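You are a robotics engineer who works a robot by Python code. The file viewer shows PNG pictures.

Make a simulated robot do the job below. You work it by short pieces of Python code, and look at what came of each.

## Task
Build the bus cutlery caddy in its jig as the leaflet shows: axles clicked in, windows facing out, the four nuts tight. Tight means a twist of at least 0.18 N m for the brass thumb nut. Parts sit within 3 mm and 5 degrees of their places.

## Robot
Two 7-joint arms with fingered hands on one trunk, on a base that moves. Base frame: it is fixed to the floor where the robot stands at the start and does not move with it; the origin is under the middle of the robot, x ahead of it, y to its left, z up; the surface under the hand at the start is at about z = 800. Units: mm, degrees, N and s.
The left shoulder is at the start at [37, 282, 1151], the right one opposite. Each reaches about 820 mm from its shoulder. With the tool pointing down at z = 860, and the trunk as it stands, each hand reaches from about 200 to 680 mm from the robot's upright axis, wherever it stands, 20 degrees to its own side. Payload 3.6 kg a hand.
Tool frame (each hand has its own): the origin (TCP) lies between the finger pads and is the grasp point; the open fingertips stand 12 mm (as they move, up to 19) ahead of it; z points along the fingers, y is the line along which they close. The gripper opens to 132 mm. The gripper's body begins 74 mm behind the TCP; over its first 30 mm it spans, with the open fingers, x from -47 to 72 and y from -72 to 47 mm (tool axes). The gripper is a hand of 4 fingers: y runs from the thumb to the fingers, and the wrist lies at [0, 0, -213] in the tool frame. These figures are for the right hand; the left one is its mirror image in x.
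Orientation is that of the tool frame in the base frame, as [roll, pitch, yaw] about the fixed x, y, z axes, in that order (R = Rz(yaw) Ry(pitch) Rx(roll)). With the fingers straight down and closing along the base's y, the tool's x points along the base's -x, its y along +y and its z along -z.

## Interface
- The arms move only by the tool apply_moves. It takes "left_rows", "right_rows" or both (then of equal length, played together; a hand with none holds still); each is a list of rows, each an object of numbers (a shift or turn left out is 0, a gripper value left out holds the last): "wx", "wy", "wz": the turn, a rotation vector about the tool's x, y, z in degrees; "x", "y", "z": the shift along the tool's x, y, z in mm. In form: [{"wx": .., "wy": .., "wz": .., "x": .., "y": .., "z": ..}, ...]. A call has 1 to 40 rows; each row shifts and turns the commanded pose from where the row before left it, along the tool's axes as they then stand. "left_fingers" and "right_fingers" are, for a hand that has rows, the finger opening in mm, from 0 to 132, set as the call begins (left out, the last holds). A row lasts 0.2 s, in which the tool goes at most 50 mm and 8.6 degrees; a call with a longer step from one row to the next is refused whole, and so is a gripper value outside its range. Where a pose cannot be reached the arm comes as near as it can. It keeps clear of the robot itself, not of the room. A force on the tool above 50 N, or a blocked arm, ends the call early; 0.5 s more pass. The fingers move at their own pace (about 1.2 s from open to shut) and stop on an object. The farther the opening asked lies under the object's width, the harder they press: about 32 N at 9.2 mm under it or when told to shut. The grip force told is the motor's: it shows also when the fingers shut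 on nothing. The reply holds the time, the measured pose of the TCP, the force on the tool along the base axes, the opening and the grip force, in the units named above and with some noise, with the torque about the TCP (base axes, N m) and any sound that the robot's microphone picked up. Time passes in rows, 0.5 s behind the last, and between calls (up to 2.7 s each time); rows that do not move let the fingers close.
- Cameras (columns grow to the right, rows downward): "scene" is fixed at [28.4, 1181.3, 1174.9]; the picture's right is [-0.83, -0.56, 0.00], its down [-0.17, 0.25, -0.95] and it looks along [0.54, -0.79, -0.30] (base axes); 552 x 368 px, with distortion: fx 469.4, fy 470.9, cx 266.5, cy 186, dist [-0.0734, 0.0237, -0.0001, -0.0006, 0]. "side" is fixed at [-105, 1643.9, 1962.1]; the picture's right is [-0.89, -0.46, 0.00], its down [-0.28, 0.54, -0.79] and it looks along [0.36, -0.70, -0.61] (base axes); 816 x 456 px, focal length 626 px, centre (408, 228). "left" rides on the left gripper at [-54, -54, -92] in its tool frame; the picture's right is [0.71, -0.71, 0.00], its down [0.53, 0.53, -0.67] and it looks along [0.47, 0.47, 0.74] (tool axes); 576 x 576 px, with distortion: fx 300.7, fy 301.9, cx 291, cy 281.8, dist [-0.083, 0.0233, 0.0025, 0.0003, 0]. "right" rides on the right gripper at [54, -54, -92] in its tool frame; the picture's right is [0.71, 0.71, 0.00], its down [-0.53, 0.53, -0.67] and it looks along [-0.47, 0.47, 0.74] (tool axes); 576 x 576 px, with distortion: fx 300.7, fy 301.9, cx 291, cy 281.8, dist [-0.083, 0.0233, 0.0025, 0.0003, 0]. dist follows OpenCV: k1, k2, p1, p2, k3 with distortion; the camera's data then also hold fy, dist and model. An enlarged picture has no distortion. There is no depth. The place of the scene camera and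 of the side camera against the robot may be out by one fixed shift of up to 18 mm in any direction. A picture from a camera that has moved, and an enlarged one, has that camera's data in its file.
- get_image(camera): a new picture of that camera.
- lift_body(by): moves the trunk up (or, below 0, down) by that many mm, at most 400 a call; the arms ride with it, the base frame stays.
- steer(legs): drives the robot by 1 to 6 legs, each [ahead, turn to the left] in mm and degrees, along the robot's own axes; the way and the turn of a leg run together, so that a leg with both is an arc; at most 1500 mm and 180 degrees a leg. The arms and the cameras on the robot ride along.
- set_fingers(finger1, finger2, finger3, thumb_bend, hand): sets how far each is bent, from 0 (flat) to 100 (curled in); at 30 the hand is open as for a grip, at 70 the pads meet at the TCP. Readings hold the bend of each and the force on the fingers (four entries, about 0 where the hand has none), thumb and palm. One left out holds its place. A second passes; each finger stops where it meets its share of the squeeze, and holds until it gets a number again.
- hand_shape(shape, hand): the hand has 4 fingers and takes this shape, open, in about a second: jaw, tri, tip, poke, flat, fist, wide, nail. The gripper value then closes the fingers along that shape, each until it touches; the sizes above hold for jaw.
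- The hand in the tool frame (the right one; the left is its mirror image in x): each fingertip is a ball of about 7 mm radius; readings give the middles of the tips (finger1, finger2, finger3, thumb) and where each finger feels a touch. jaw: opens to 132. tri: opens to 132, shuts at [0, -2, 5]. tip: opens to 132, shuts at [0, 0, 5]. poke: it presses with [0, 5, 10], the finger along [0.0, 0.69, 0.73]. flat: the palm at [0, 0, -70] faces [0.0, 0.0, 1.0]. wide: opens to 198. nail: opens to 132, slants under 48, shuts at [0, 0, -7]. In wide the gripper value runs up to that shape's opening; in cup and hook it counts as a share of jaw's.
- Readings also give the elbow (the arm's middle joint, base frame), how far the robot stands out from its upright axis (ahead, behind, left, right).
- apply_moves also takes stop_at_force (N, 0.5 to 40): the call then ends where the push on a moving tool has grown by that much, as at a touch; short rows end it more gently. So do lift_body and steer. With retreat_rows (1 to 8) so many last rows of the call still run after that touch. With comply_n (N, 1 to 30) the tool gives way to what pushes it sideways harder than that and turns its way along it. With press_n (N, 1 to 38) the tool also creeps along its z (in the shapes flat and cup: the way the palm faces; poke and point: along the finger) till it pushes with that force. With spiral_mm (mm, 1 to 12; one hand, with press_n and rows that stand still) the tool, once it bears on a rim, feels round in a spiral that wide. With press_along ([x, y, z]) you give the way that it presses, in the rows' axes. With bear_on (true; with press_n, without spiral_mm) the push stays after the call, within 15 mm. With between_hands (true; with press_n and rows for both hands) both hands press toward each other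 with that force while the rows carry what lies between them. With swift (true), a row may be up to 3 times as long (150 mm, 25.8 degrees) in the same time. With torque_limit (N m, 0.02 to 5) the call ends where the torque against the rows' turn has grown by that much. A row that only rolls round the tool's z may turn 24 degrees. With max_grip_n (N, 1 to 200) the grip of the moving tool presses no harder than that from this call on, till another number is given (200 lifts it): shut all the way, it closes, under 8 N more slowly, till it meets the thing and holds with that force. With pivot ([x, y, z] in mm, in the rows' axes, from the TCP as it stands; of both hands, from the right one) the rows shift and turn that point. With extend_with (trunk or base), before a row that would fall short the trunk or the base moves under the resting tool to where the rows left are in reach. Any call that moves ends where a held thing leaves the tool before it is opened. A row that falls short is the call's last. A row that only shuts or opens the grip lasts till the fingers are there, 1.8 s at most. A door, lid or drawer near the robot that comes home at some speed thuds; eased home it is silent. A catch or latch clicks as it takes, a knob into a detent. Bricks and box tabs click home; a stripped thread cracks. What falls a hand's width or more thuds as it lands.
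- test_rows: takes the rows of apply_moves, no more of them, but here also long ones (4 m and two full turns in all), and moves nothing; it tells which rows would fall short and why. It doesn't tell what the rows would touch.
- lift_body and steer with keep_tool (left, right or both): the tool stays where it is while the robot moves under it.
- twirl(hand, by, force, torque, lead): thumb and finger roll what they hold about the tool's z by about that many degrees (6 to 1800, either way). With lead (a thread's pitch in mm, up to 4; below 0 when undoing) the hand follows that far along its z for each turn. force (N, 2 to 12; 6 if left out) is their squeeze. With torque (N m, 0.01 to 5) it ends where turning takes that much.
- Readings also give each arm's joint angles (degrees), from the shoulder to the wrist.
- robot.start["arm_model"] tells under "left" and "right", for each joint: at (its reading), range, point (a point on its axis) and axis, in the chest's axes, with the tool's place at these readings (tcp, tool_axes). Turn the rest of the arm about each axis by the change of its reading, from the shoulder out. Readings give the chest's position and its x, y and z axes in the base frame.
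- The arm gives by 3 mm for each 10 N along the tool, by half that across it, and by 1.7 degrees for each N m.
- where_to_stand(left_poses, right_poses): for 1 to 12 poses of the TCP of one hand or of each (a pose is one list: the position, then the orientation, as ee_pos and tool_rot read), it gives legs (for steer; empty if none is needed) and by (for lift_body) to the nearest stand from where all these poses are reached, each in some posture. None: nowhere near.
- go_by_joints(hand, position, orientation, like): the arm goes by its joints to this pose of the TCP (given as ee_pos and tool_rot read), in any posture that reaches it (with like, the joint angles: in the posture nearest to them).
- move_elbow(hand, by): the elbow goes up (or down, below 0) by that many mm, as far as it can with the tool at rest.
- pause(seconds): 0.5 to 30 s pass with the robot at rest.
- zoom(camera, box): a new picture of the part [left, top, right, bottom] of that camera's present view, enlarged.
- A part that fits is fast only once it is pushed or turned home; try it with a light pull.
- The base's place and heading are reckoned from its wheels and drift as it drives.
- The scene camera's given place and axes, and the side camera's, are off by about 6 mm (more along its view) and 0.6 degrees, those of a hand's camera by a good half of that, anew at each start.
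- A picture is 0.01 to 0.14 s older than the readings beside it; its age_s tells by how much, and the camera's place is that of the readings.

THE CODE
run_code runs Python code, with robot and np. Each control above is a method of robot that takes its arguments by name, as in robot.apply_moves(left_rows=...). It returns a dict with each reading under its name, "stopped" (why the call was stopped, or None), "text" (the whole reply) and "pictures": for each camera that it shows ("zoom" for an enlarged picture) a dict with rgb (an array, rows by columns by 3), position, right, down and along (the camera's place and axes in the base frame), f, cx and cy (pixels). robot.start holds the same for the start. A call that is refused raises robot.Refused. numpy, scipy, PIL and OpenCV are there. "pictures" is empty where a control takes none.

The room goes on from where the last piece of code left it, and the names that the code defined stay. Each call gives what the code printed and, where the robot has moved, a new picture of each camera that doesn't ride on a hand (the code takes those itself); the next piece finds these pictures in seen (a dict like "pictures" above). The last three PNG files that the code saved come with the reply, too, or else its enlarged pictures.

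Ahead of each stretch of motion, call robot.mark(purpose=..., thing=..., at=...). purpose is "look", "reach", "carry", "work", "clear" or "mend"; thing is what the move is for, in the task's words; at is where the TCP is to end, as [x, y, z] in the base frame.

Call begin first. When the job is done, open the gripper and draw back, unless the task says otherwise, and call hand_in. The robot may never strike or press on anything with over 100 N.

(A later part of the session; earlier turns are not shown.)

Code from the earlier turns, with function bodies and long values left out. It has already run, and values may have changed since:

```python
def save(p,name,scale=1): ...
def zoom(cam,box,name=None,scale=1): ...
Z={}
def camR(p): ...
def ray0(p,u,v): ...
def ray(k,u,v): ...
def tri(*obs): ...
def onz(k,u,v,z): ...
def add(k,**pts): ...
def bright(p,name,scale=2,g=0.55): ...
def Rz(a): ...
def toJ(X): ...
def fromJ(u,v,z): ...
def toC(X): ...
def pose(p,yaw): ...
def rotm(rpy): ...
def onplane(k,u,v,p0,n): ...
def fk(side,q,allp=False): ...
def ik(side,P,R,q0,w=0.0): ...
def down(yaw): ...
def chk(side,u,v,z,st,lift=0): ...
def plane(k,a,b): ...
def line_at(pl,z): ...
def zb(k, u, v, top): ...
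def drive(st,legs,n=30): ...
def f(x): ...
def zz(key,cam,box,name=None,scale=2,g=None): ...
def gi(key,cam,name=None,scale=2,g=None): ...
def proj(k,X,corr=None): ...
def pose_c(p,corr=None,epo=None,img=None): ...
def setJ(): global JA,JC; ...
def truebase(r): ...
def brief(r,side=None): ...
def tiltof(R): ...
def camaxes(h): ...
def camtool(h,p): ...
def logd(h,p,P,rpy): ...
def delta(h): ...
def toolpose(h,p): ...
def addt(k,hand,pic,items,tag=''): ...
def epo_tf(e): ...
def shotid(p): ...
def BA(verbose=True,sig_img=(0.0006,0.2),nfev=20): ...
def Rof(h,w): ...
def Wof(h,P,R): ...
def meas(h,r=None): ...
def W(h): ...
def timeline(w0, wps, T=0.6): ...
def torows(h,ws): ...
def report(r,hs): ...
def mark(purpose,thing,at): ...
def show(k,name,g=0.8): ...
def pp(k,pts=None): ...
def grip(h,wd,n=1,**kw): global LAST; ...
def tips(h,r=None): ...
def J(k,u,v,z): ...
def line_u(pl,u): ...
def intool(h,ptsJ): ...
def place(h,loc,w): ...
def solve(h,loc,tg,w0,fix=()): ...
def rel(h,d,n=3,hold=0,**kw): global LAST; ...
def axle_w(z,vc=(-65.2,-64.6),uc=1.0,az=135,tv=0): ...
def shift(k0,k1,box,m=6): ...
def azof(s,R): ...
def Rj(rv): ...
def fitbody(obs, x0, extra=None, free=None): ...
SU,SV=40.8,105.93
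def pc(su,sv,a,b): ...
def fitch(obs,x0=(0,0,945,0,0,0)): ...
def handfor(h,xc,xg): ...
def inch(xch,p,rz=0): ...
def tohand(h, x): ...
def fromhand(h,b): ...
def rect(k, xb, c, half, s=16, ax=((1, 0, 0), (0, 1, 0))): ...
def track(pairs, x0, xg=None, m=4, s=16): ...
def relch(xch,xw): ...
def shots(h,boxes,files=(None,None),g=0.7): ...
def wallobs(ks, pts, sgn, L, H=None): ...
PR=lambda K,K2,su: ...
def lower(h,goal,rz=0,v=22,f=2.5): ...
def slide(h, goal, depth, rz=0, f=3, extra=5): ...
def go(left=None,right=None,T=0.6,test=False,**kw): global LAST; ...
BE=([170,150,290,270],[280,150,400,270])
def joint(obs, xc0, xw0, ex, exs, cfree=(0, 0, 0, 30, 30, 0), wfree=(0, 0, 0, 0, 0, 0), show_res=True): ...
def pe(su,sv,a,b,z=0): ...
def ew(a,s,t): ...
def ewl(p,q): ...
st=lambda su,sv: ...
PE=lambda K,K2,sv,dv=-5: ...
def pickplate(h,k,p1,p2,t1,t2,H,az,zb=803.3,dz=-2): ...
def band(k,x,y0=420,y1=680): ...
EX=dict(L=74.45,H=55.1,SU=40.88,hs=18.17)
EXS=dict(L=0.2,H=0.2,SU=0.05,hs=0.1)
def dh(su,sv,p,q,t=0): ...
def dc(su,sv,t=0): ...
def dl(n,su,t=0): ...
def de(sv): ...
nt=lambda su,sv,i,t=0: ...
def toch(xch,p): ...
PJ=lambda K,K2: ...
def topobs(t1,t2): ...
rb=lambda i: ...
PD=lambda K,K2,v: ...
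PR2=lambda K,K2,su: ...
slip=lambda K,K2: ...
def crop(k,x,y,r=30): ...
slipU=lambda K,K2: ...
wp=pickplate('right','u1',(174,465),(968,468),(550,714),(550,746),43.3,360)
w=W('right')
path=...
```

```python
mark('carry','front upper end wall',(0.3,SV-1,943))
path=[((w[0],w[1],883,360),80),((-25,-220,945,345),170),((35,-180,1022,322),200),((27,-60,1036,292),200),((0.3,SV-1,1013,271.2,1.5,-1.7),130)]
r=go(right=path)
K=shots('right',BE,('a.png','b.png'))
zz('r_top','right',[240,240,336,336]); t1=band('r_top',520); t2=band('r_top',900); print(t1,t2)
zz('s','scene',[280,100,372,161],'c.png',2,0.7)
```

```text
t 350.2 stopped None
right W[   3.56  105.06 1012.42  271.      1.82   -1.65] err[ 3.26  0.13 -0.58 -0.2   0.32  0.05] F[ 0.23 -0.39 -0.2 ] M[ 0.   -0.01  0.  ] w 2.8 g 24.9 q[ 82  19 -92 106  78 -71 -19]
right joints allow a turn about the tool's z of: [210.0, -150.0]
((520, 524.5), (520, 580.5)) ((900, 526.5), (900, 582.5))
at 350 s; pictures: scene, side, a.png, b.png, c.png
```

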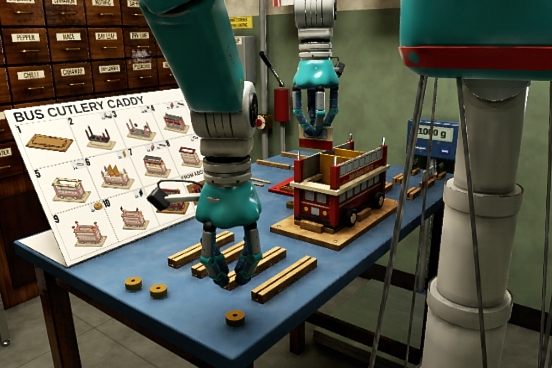

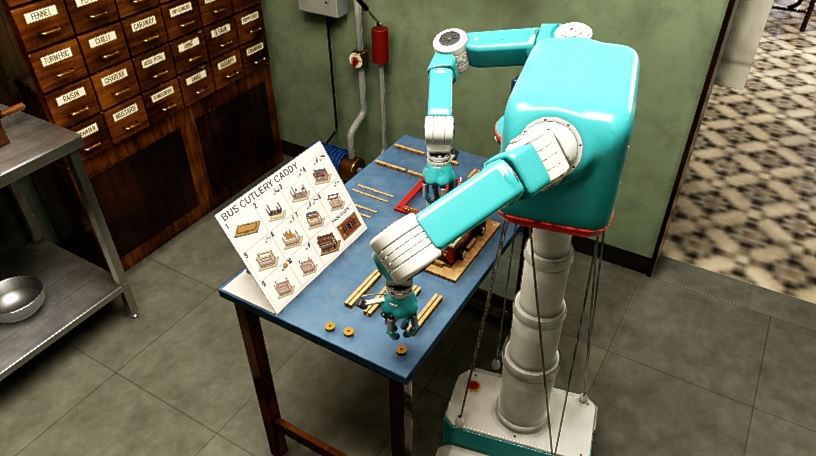

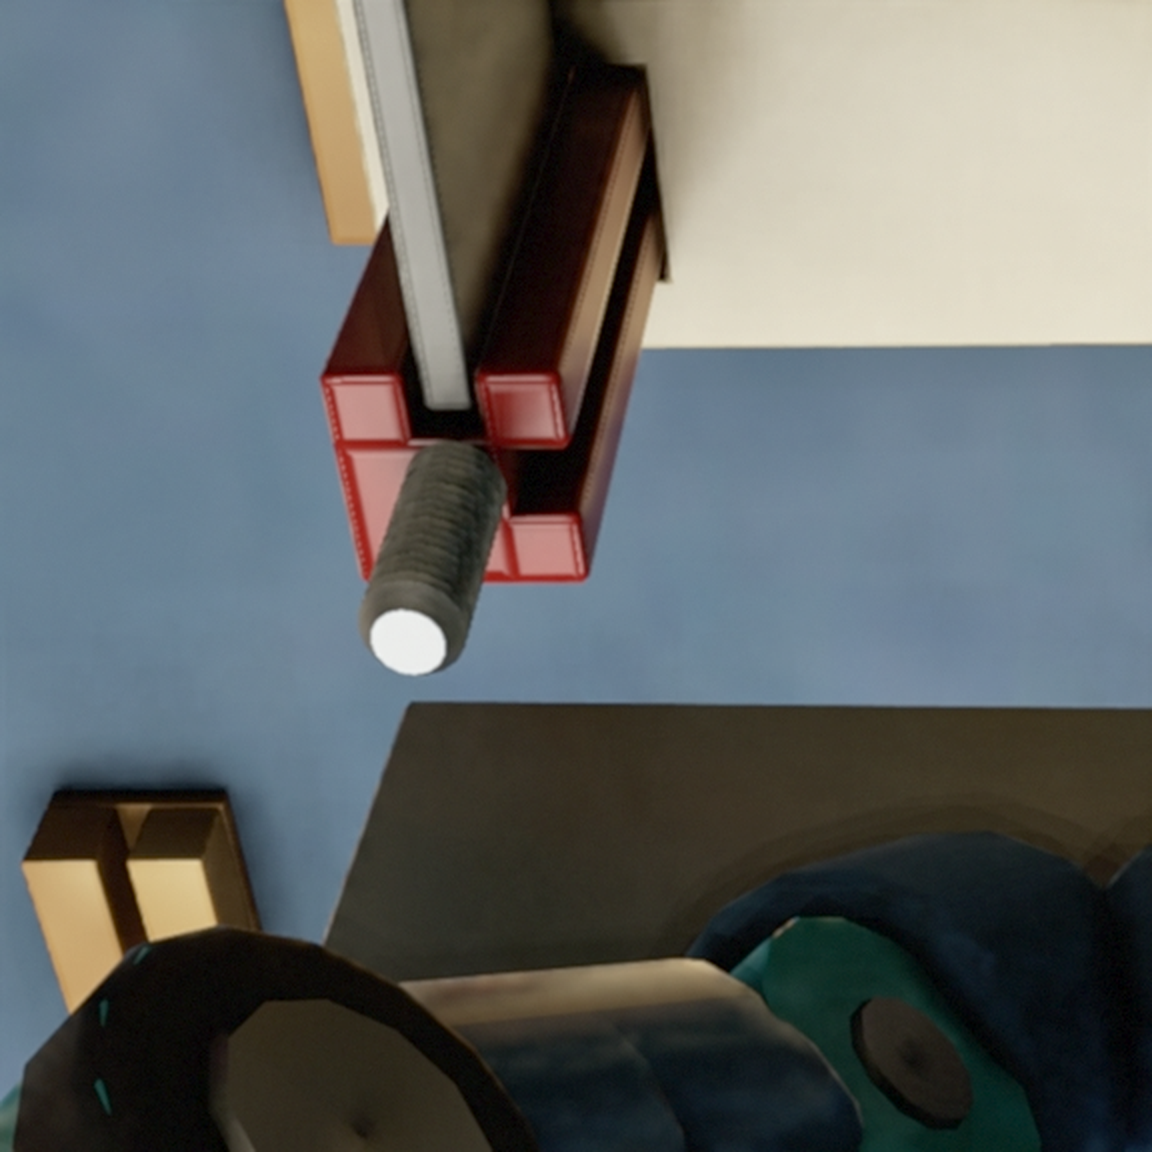

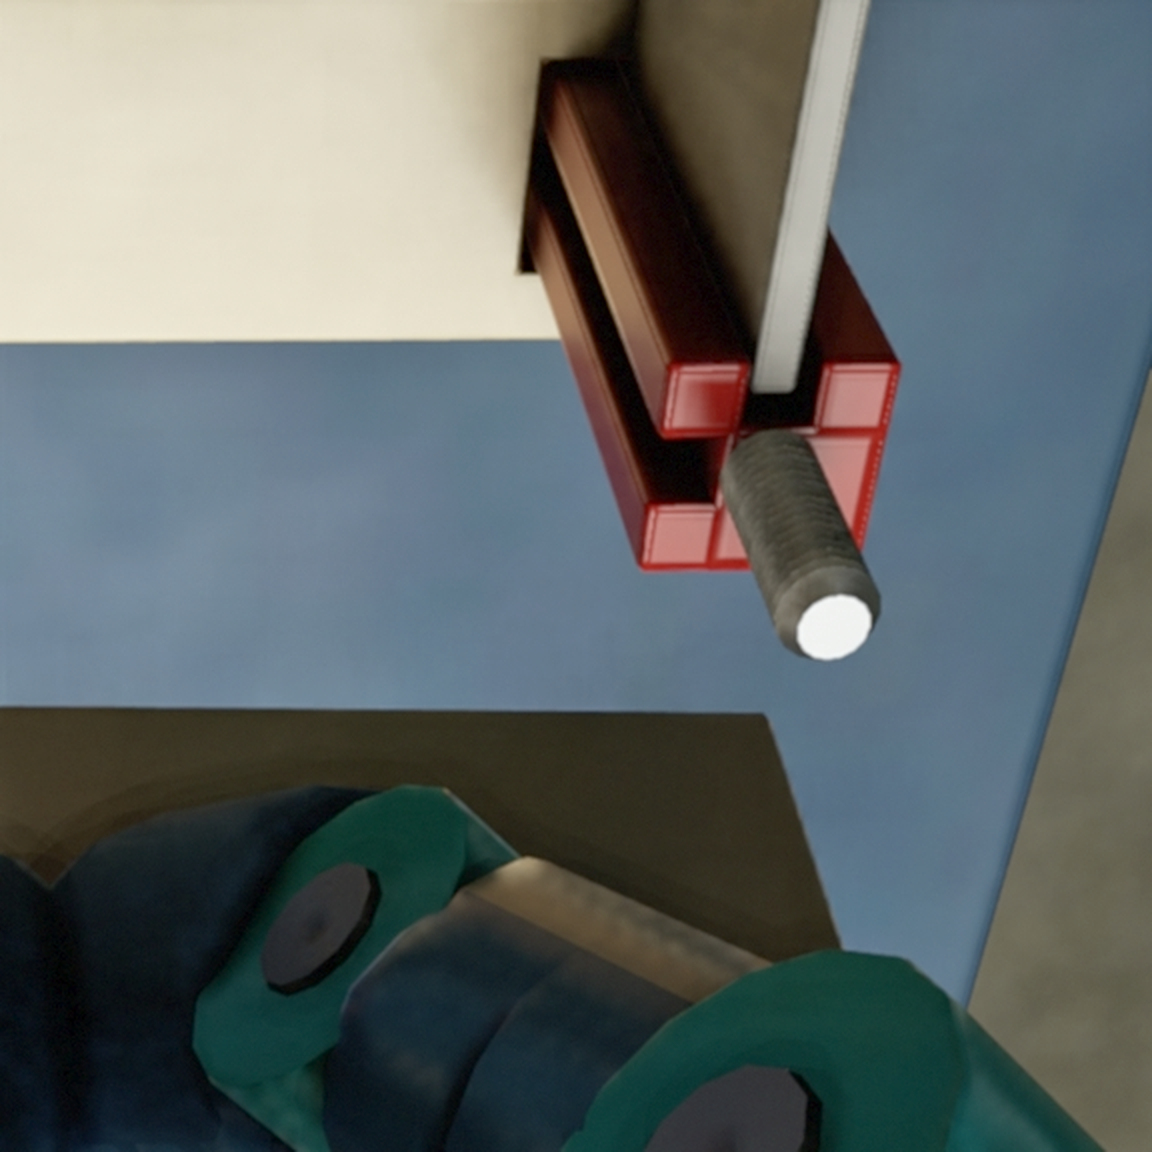

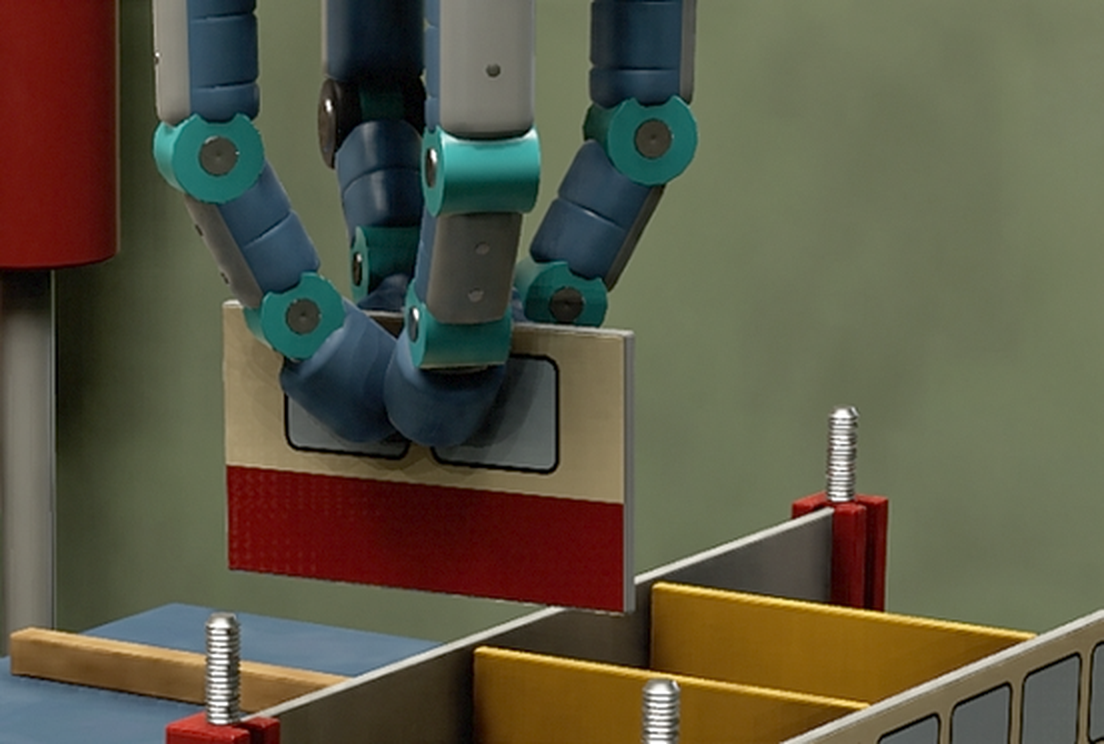

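```python
EX['H']=43.3
a,b=K
obs=[('c',a,p,pe(1,1,*q)) for p,q in [((320,377),(6.8,-6.8)),((400,375),(2.25,-6.8)),((480,374),(-2.25,-6.8)),((560,373),(-6.8,-6.8)),((569,447),(-6.8,-2.25)),((580,514),(-6.8,2.25)),((588,581),(-6.8,6.8))]]
obs+=[('c',b,p,pe(-1,1,*q)) for p,q in [((669,364),(6.8,-6.8)),((748,363),(2.25,-6.8)),((822,363),(-2.25,-6.8)),((901,362),(-6.8,-6.8)),((659,436),(6.8,-2.25)),((648,504),(6.8,2.25)),((638,570),(6.8,6.8))]]
obs+=[('c',a,(408,642),st(1,1)),('c',b,(834,627),st(-1,1))]
obs+=[('w',a,(409,702),ew(1,-1,0)),('w',b,(765,714),ew(-1,-1,0)),('w',a,(326,942),ewl((1,-1,0),(1,-1,1))),('w',b,(843,947),ewl((-1,-1,0),(-1,-1,1)))]+topobs(t1,t2)
obs+=[('w','s',(222,303),ew(1,1,1)),('w','s',(229,569),ew(1,1,0)),('w','s',(625,612),ew(-1,1,0)),('w','s',(625,333),ew(-1,1,1)),('c','s',(222,617),st(1,1)),('c','s',(661,683),st(-1,1)),('c','s',(843,409),st(1,-1))]
xch,xw=joint(obs,[0,-1,946,0,0,0.2],[2,105,971,0,0,0],EX,EXS)
xch[3:5]=0; HB=tohand('right',xw); xK=xch.copy()
wt=handfor('right',xw,inch(xch,[0,SV,20.3])); print(wt.round(2), W('right'))
```

```text
chassis [  0.64  -0.24 946.05  -0.    -0.     0.33] part [  2.22 105.79 973.82   0.1    1.54   0.05] {'L': np.float64(74.25), 'H': np.float64(43.21), 'SU': np.float64(40.94), 'hs': np.float64(18.18)} off [-1.41  0.32 -0.83]
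rel [  2.2  106.02  27.77   0.11   1.55  -0.29] sd [0.04 0.12 0.18 0.16 0.1  0.1 ]
[[2, -2], [1, 0], [-1, 0], [-2, 1], [-1, -1], [-1, 1], [1, 1], [1, 0], [-1, 0], [1, 0], [-1, 0], [0, 0], [0, 0], [0, 1], [2, 0], [-2, 0], [1, 0], [2, -1], [1], [1], [-5], [-5], [5], [5], [0, 0], [-2, -1], [-1, 0], [-1, 2], [2, -1], [1, -1], [0, 0]]
[   0.33  105.02 1004.97  271.31    0.28   -1.55] [   3.56  105.06 1012.42  271.      1.82   -1.65]
at 350 s; pictures: none, as the robot has not moved
```

```python
r=go(right=[(tuple(wt),20)],T=0.4)
K2=shots('right',BE,('a.png','b.png'))
xch=track(PE(K,K2,1),xK)
print(relch(xch,fromhand('right',HB)).round(2))
slipE=lambda K,K2:np.r_[shift(K[0],K2[0],(190,345,240,390)),shift(K[1],K2[1],(350,350,400,390))]
print(slipE(K,K2))
```

```text
t 351.7 stopped None
right W[  -0.66  105.51 1006.58  270.93    0.25   -1.83] err[-0.99  0.49  1.61 -0.38 -0.04 -0.29] F[-0.62  0.36 -1.1 ] M[-0.02 -0.03  0.02] w 2.8 g 24.7 q[ 82  18 -93 107  76 -71 -17]
right joints allow a turn about the tool's z of: [210.0, -150.0]
chassis [ -0.7    0.19 947.18   0.     0.     0.29] match [0.99, 0.99]
[  0.29 106.17  20.78   0.28  -0.03  -0.33]
[-1.38  0.    0.8  -1.12  0.12  0.93]
at 352 s; pictures: scene, side, a.png, b.png
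```

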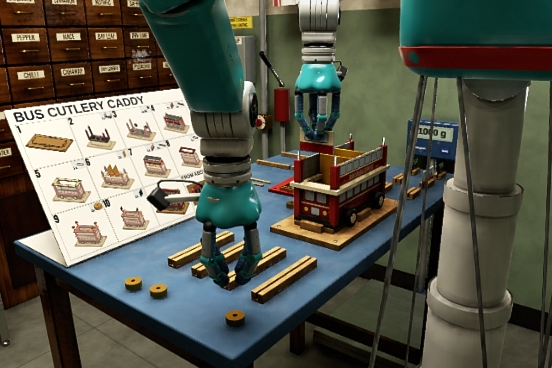

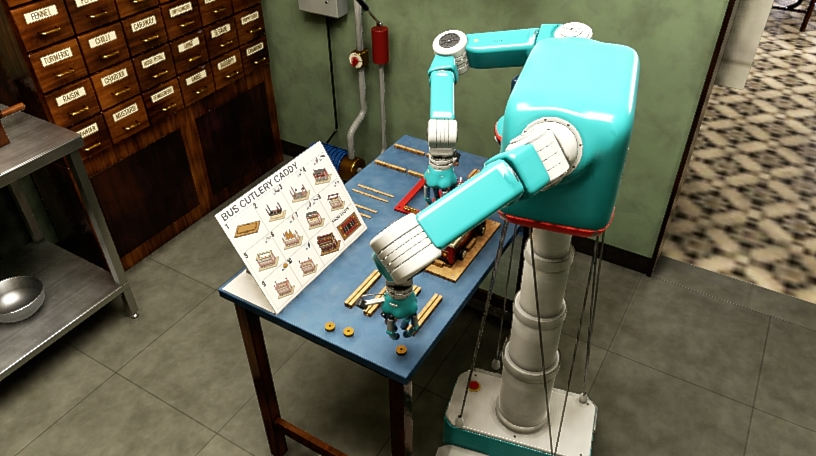

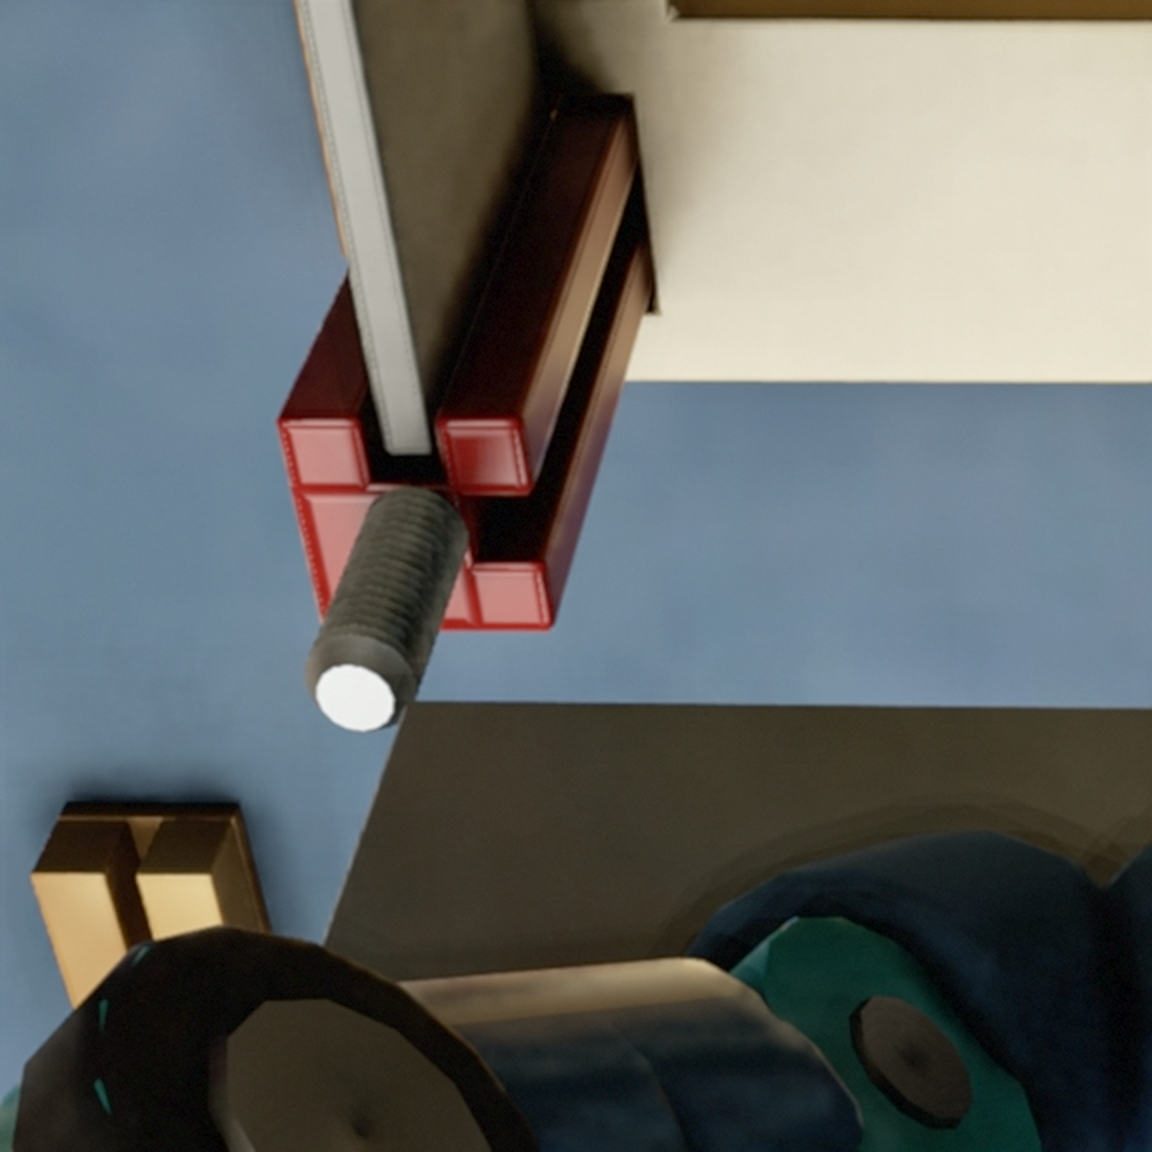

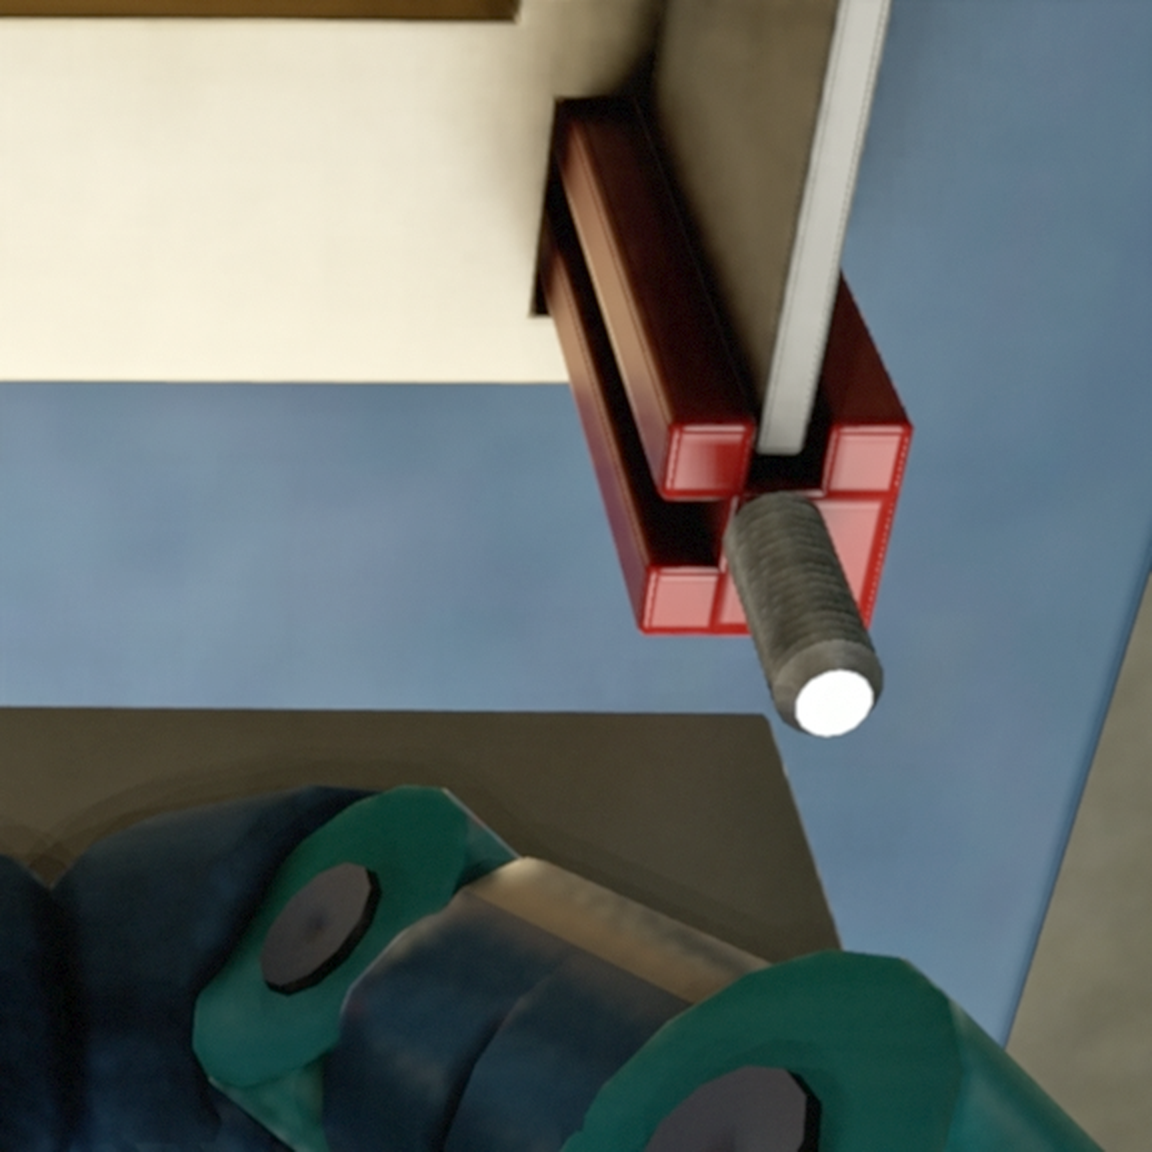

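```python
r=lower('right',[0,SV,3.0])
K3=shots('right',BE,('a.png','b.png'))
xch=track(PE(K,K3,1),xK,xg=xch)
print(relch(xch,fromhand('right',HB)).round(2)); print(slipE(K,K3))
```

```text
move [ -0.27  -0.05 -17.78   0.33   0.04   0.29]
t 353.6 stopped None
right W[  0.26 105.53 985.91 271.55   0.06  -1.42] err[ 1.19  0.07 -2.89  0.28 -0.22  0.13] F[ 0.39  0.13 -0.8 ] M[0.01 0.02 0.01] w 2.8 g 25.3 q[ 80  17 -95 105  74 -70 -18]
right joints allow a turn about the tool's z of: [220.0, -150.0]
chassis [  0.37   0.22 944.69  -0.    -0.     0.38] match [0.87, 0.88]
[  0.44 105.88   2.6   -0.13  -0.23   0.19]
[-6.   -6.   -0.5  -3.62  6.   -0.18]
at 354 s; pictures: scene, side, a.png, b.png
```

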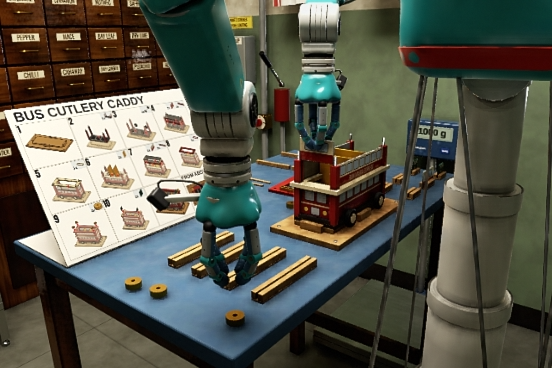

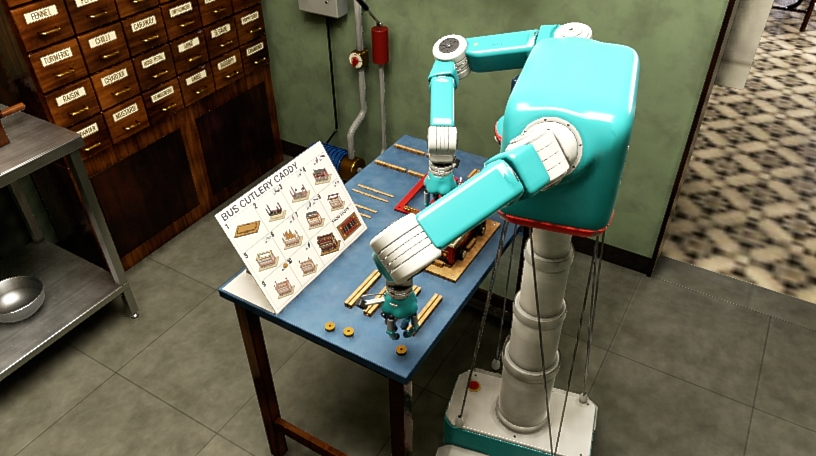

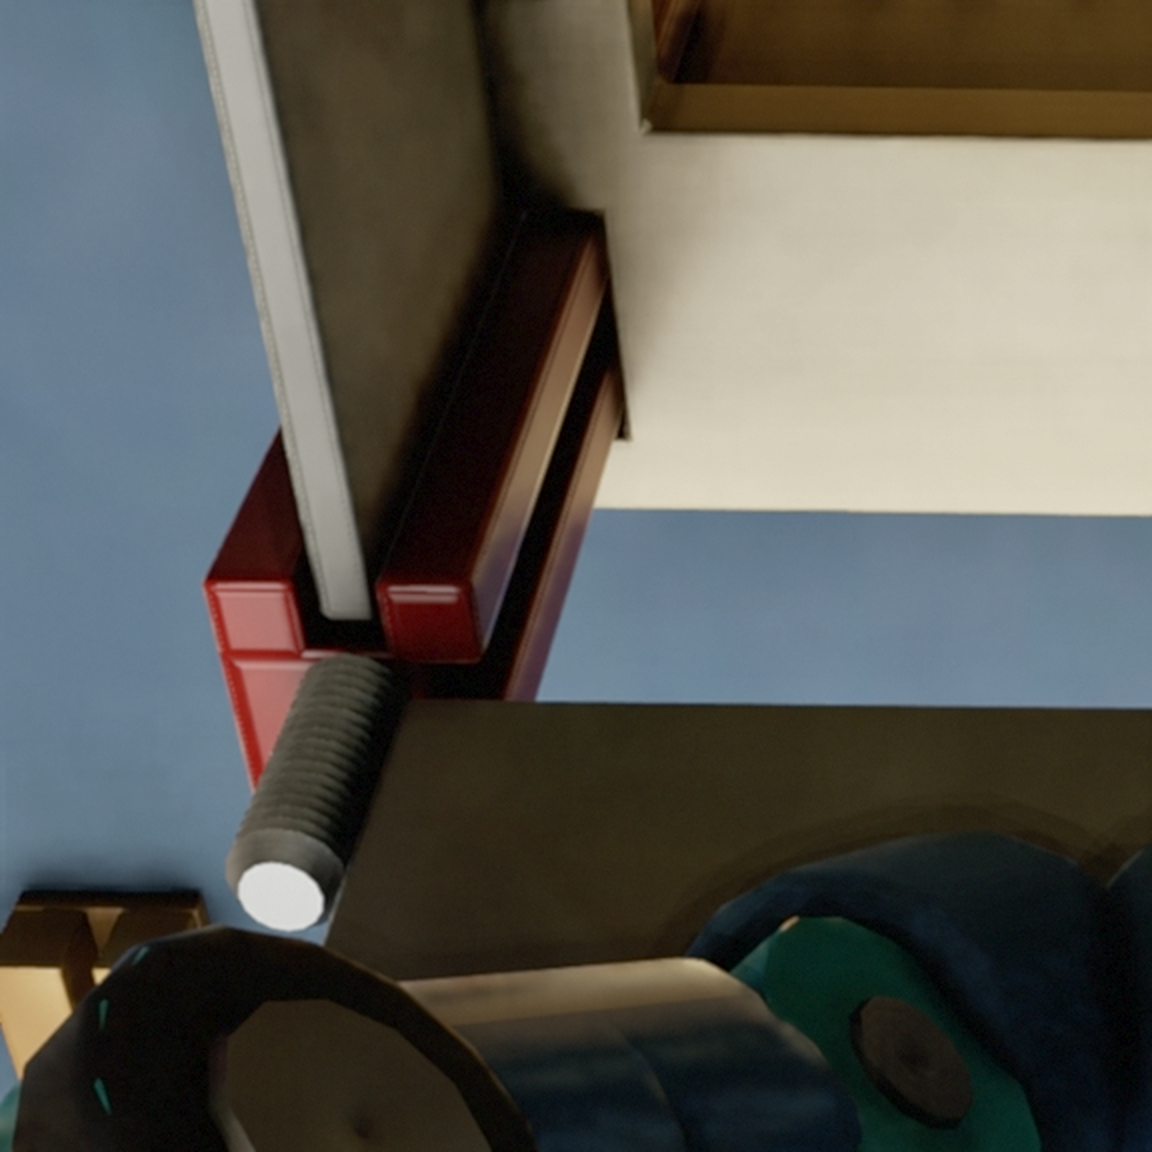

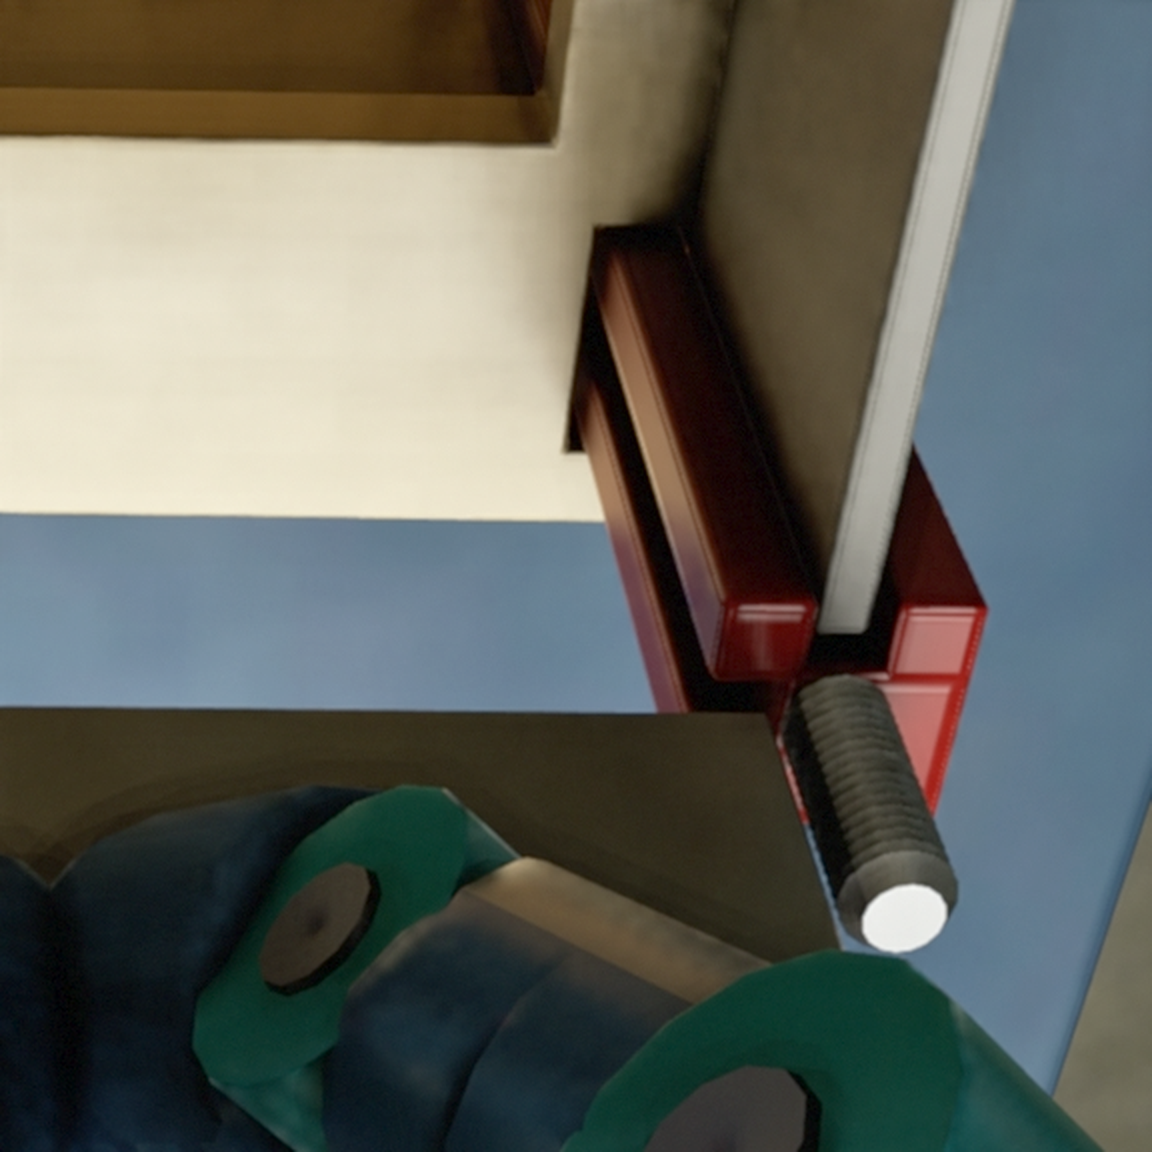

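```python
r=slide('right',[0,SV,1.0],43.5,extra=0,f=2.5)
print(relch(xch,fromhand('right',HB)).round(2))
K4=shots('right',BE,('a.png','b.png'))
zz('s','scene',[280,130,392,215],'c.png',2,0.7)
```

```text
move [-0.29 -0.04 -1.6  -0.19  0.22 -0.13]
t 357.1 stopped None
right W[ -0.76 105.12 942.35 271.54   0.11  -1.45] err[-0.73 -0.37  2.53  0.18 -0.17  0.1 ] F[-0.01  0.1  -0.9 ] M[-0.03 -0.02  0.  ] w 2.5 g 25.3 q[ 76  14 -98  99  70 -67 -19]
right joints allow a turn about the tool's z of: [230.0, -160.0]
[ -0.62 105.5  -40.97  -0.1   -0.18   0.18]
at 357 s; pictures: scene, side, a.png, b.png, c.png
```

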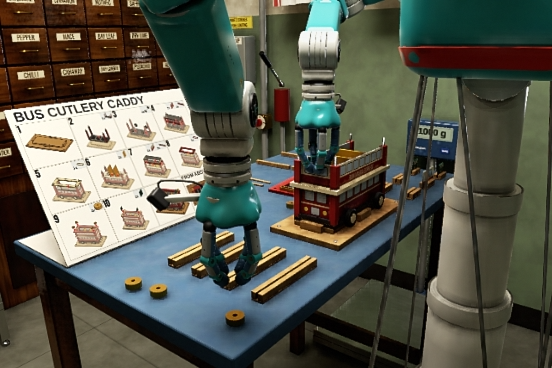

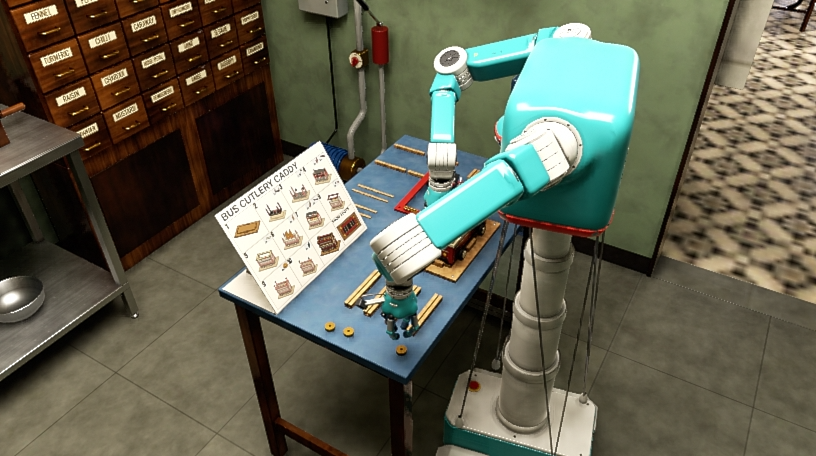

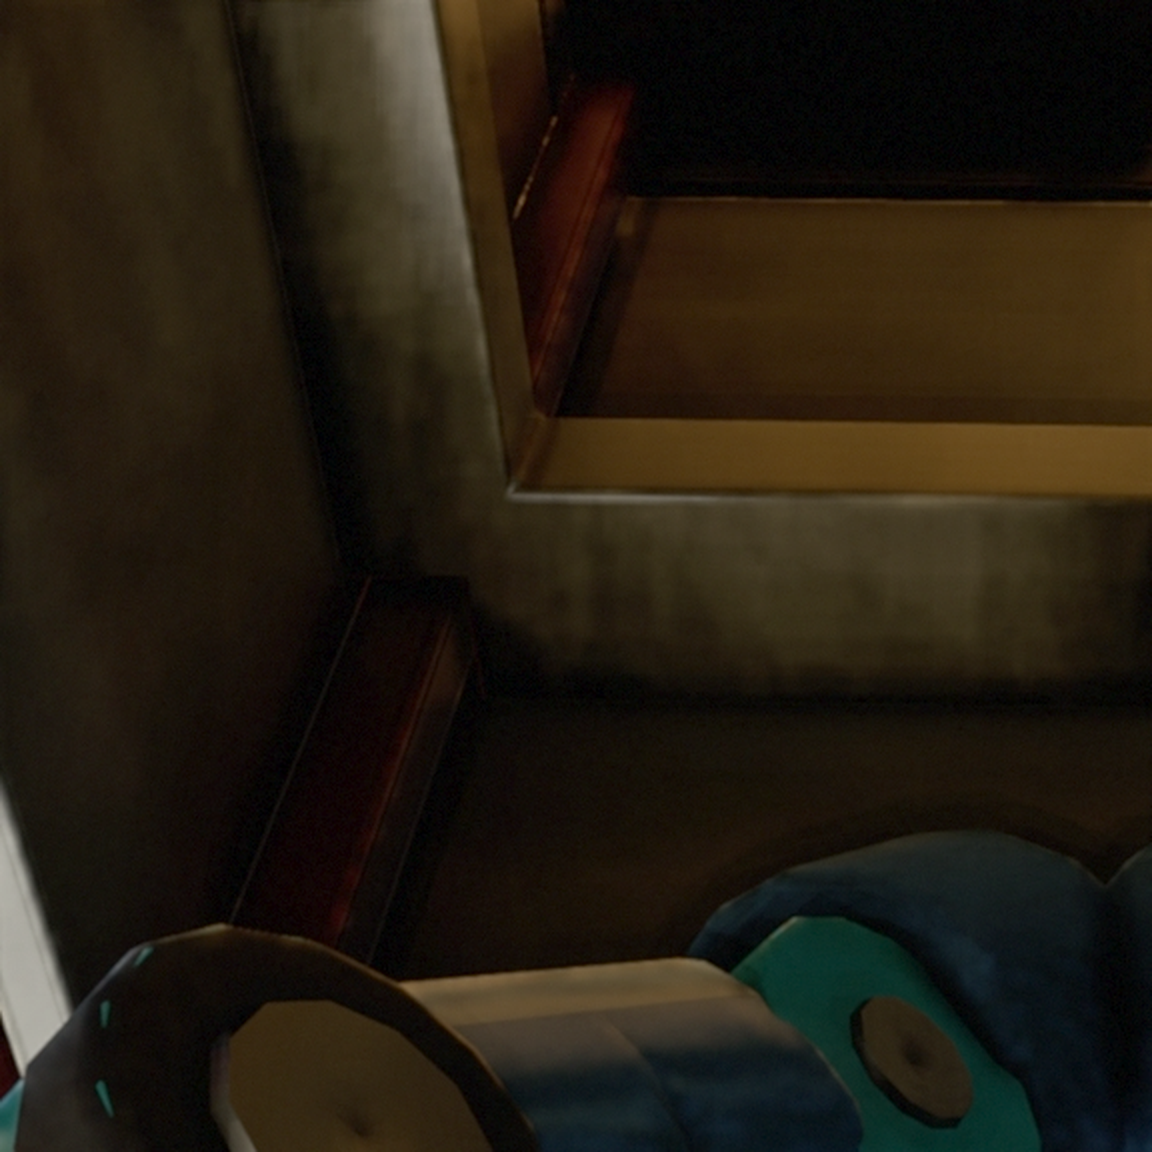

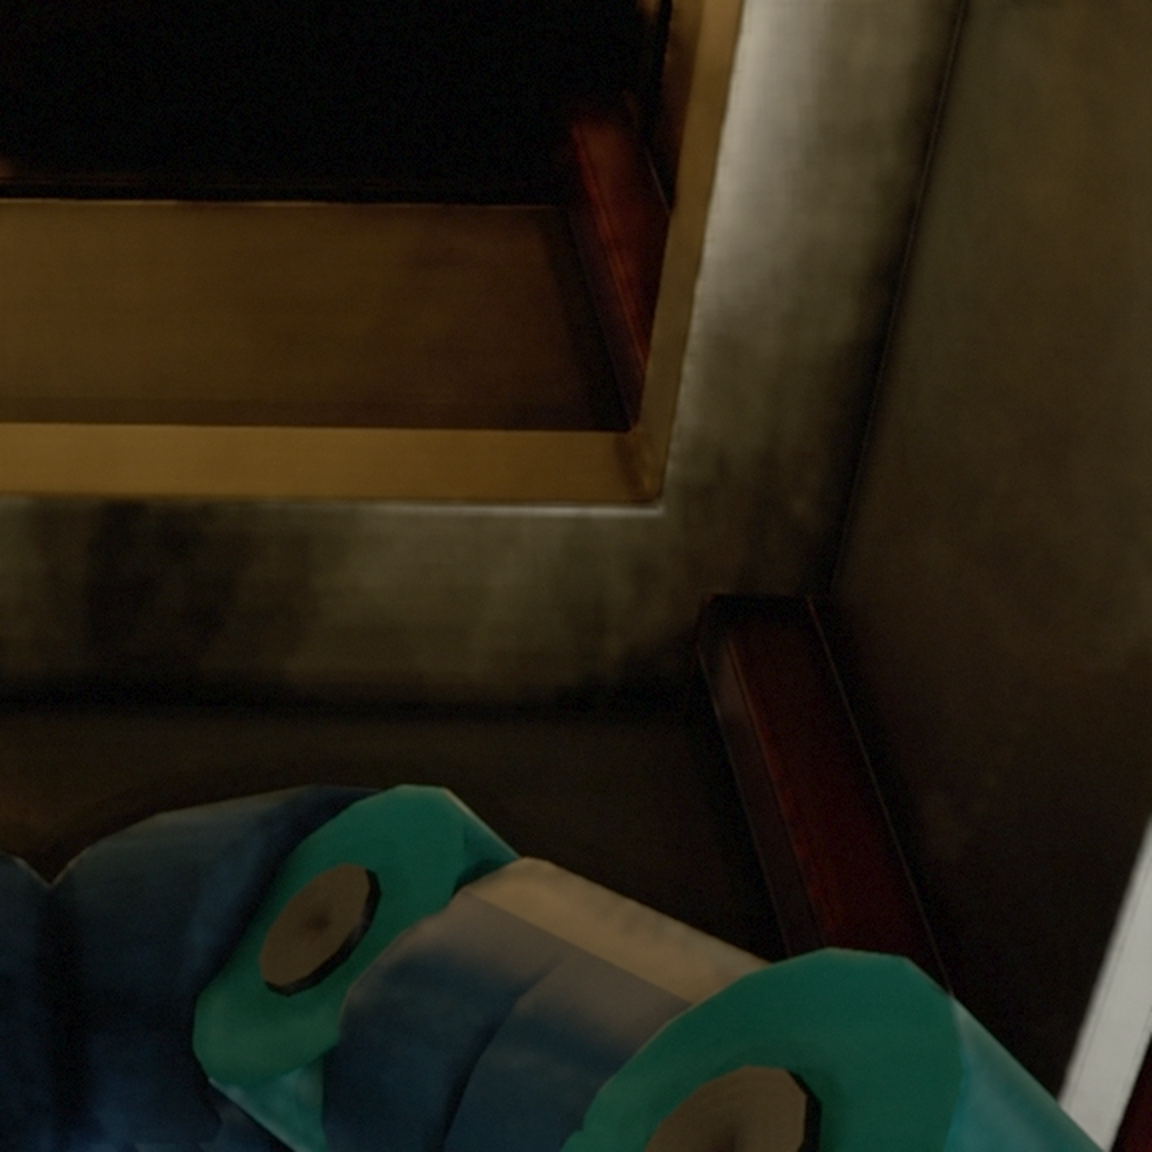

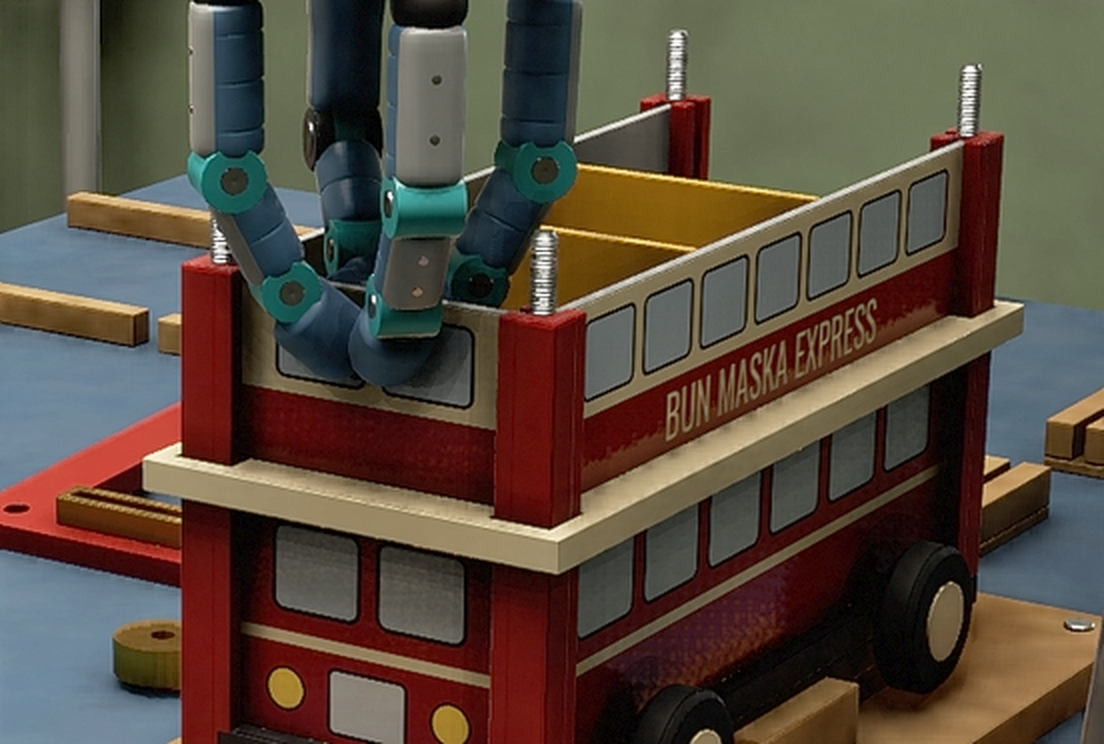

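```python
w=W('right')
path=[((w[0],w[1],960,*w[3:]),60),((2,100,992,268),120),((32,-60,1002,240),220),((35,-190,985,208),220),((-40,-300,915,186),200),((-69.7,-329.5,881,180),110)]
ok=go(right=path,test=2)
if ok:
    mark('clear','front upper end wall',(0,100,992))
    r=grip('right',26,n=2)
    mark('reach','rear upper end wall',(-69.7,-329.5,845))
    r=go(right=path)
    zz('u2','right',[200,150,380,270],'a.png',2,0.7)
    zz('s','scene',[280,130,392,215],'c.png',2,0.7)
```

```text
20 rows
every row is in reach
[[  -0.8  105.1  942.3  271.5    0.1   -1.5]
 [  -0.8  105.1  944.5  271.5    0.1   -1.5]
 [  -0.7  104.9  950.9  271.4    0.1   -1.4]
 [   0.1  103.4  964.3  270.5    0.1   -1. ]
 [   2.7   92.4  979.   267.7    0.    -0.6]
 [   7.8   68.   990.6  262.7    0.    -0.2]
 [  14.9   31.1  996.3  255.9    0.     0. ]
 [  22.7  -11.2  998.8  248.5    0.     0. ]
 [  28.5  -50.7  999.4  240.9    0.     0. ]
 [  32.   -86.8  997.8  233.1    0.     0. ]
 [  33.4 -119.8  994.2  225.3    0.     0. ]
 [  33.6 -151.8  989.6  217.4    0.     0. ]
 [  28.6 -183.   981.4  210.1    0.     0. ]
 [  17.1 -213.1  968.8  203.5    0.     0. ]
 [  -0.7 -242.3  951.7  197.5    0.     0. ]
 [ -19.9 -270.3  933.6  191.9    0.     0. ]
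 [ -37.  -293.3  916.8  187.3    0.     0. ]
 [ -51.6 -311.   901.5  183.8    0.     0. ]
 [ -61.7 -321.5  890.2  181.6    0.     0. ]
 [ -67.6 -327.4  883.4  180.4    0.     0. ]
 [ -69.7 -329.5  881.   180.     0.     0. ]]
t 358.6 stopped None
right W[ -0.73 105.02 942.44 271.53   0.11  -1.45] err[-0.7  -0.46  2.62  0.17 -0.18  0.1 ] F[-0.23  0.49  0.6 ] M[-0.01 -0.01  0.02] w 26.3 g 0.0 q[ 76  14 -98  99  70 -67 -19]
right joints allow a turn about the tool's z of: [230.0, -160.0]
tips [[20.0, 0.5, 5.6], [0.2, 20.0, 5.5], [-19.8, 0.6, 5.1], [0.4, -19.8, 4.8]] forces [0.0, 0.0, 0.0, 0.1, 0.0, 0.0] bend [62.0, 62.0, 62.0, 62.0] {}
t 363.0 stopped None
right W[ -71.16 -329.09  878.93  179.72    0.18   -0.06] err[-1.46  0.41 -2.07 -0.28  0.18 -0.06] F[-0.06 -0.61 -0.1 ] M[-0.01 -0.01  0.01] w 26.3 g 0.1 q[  34   86 -106  132   25  -45   51]
right joints allow a turn about the tool's z of: [240.0, -250.0]
at 363 s; pictures: scene, side, a.png, c.png
```

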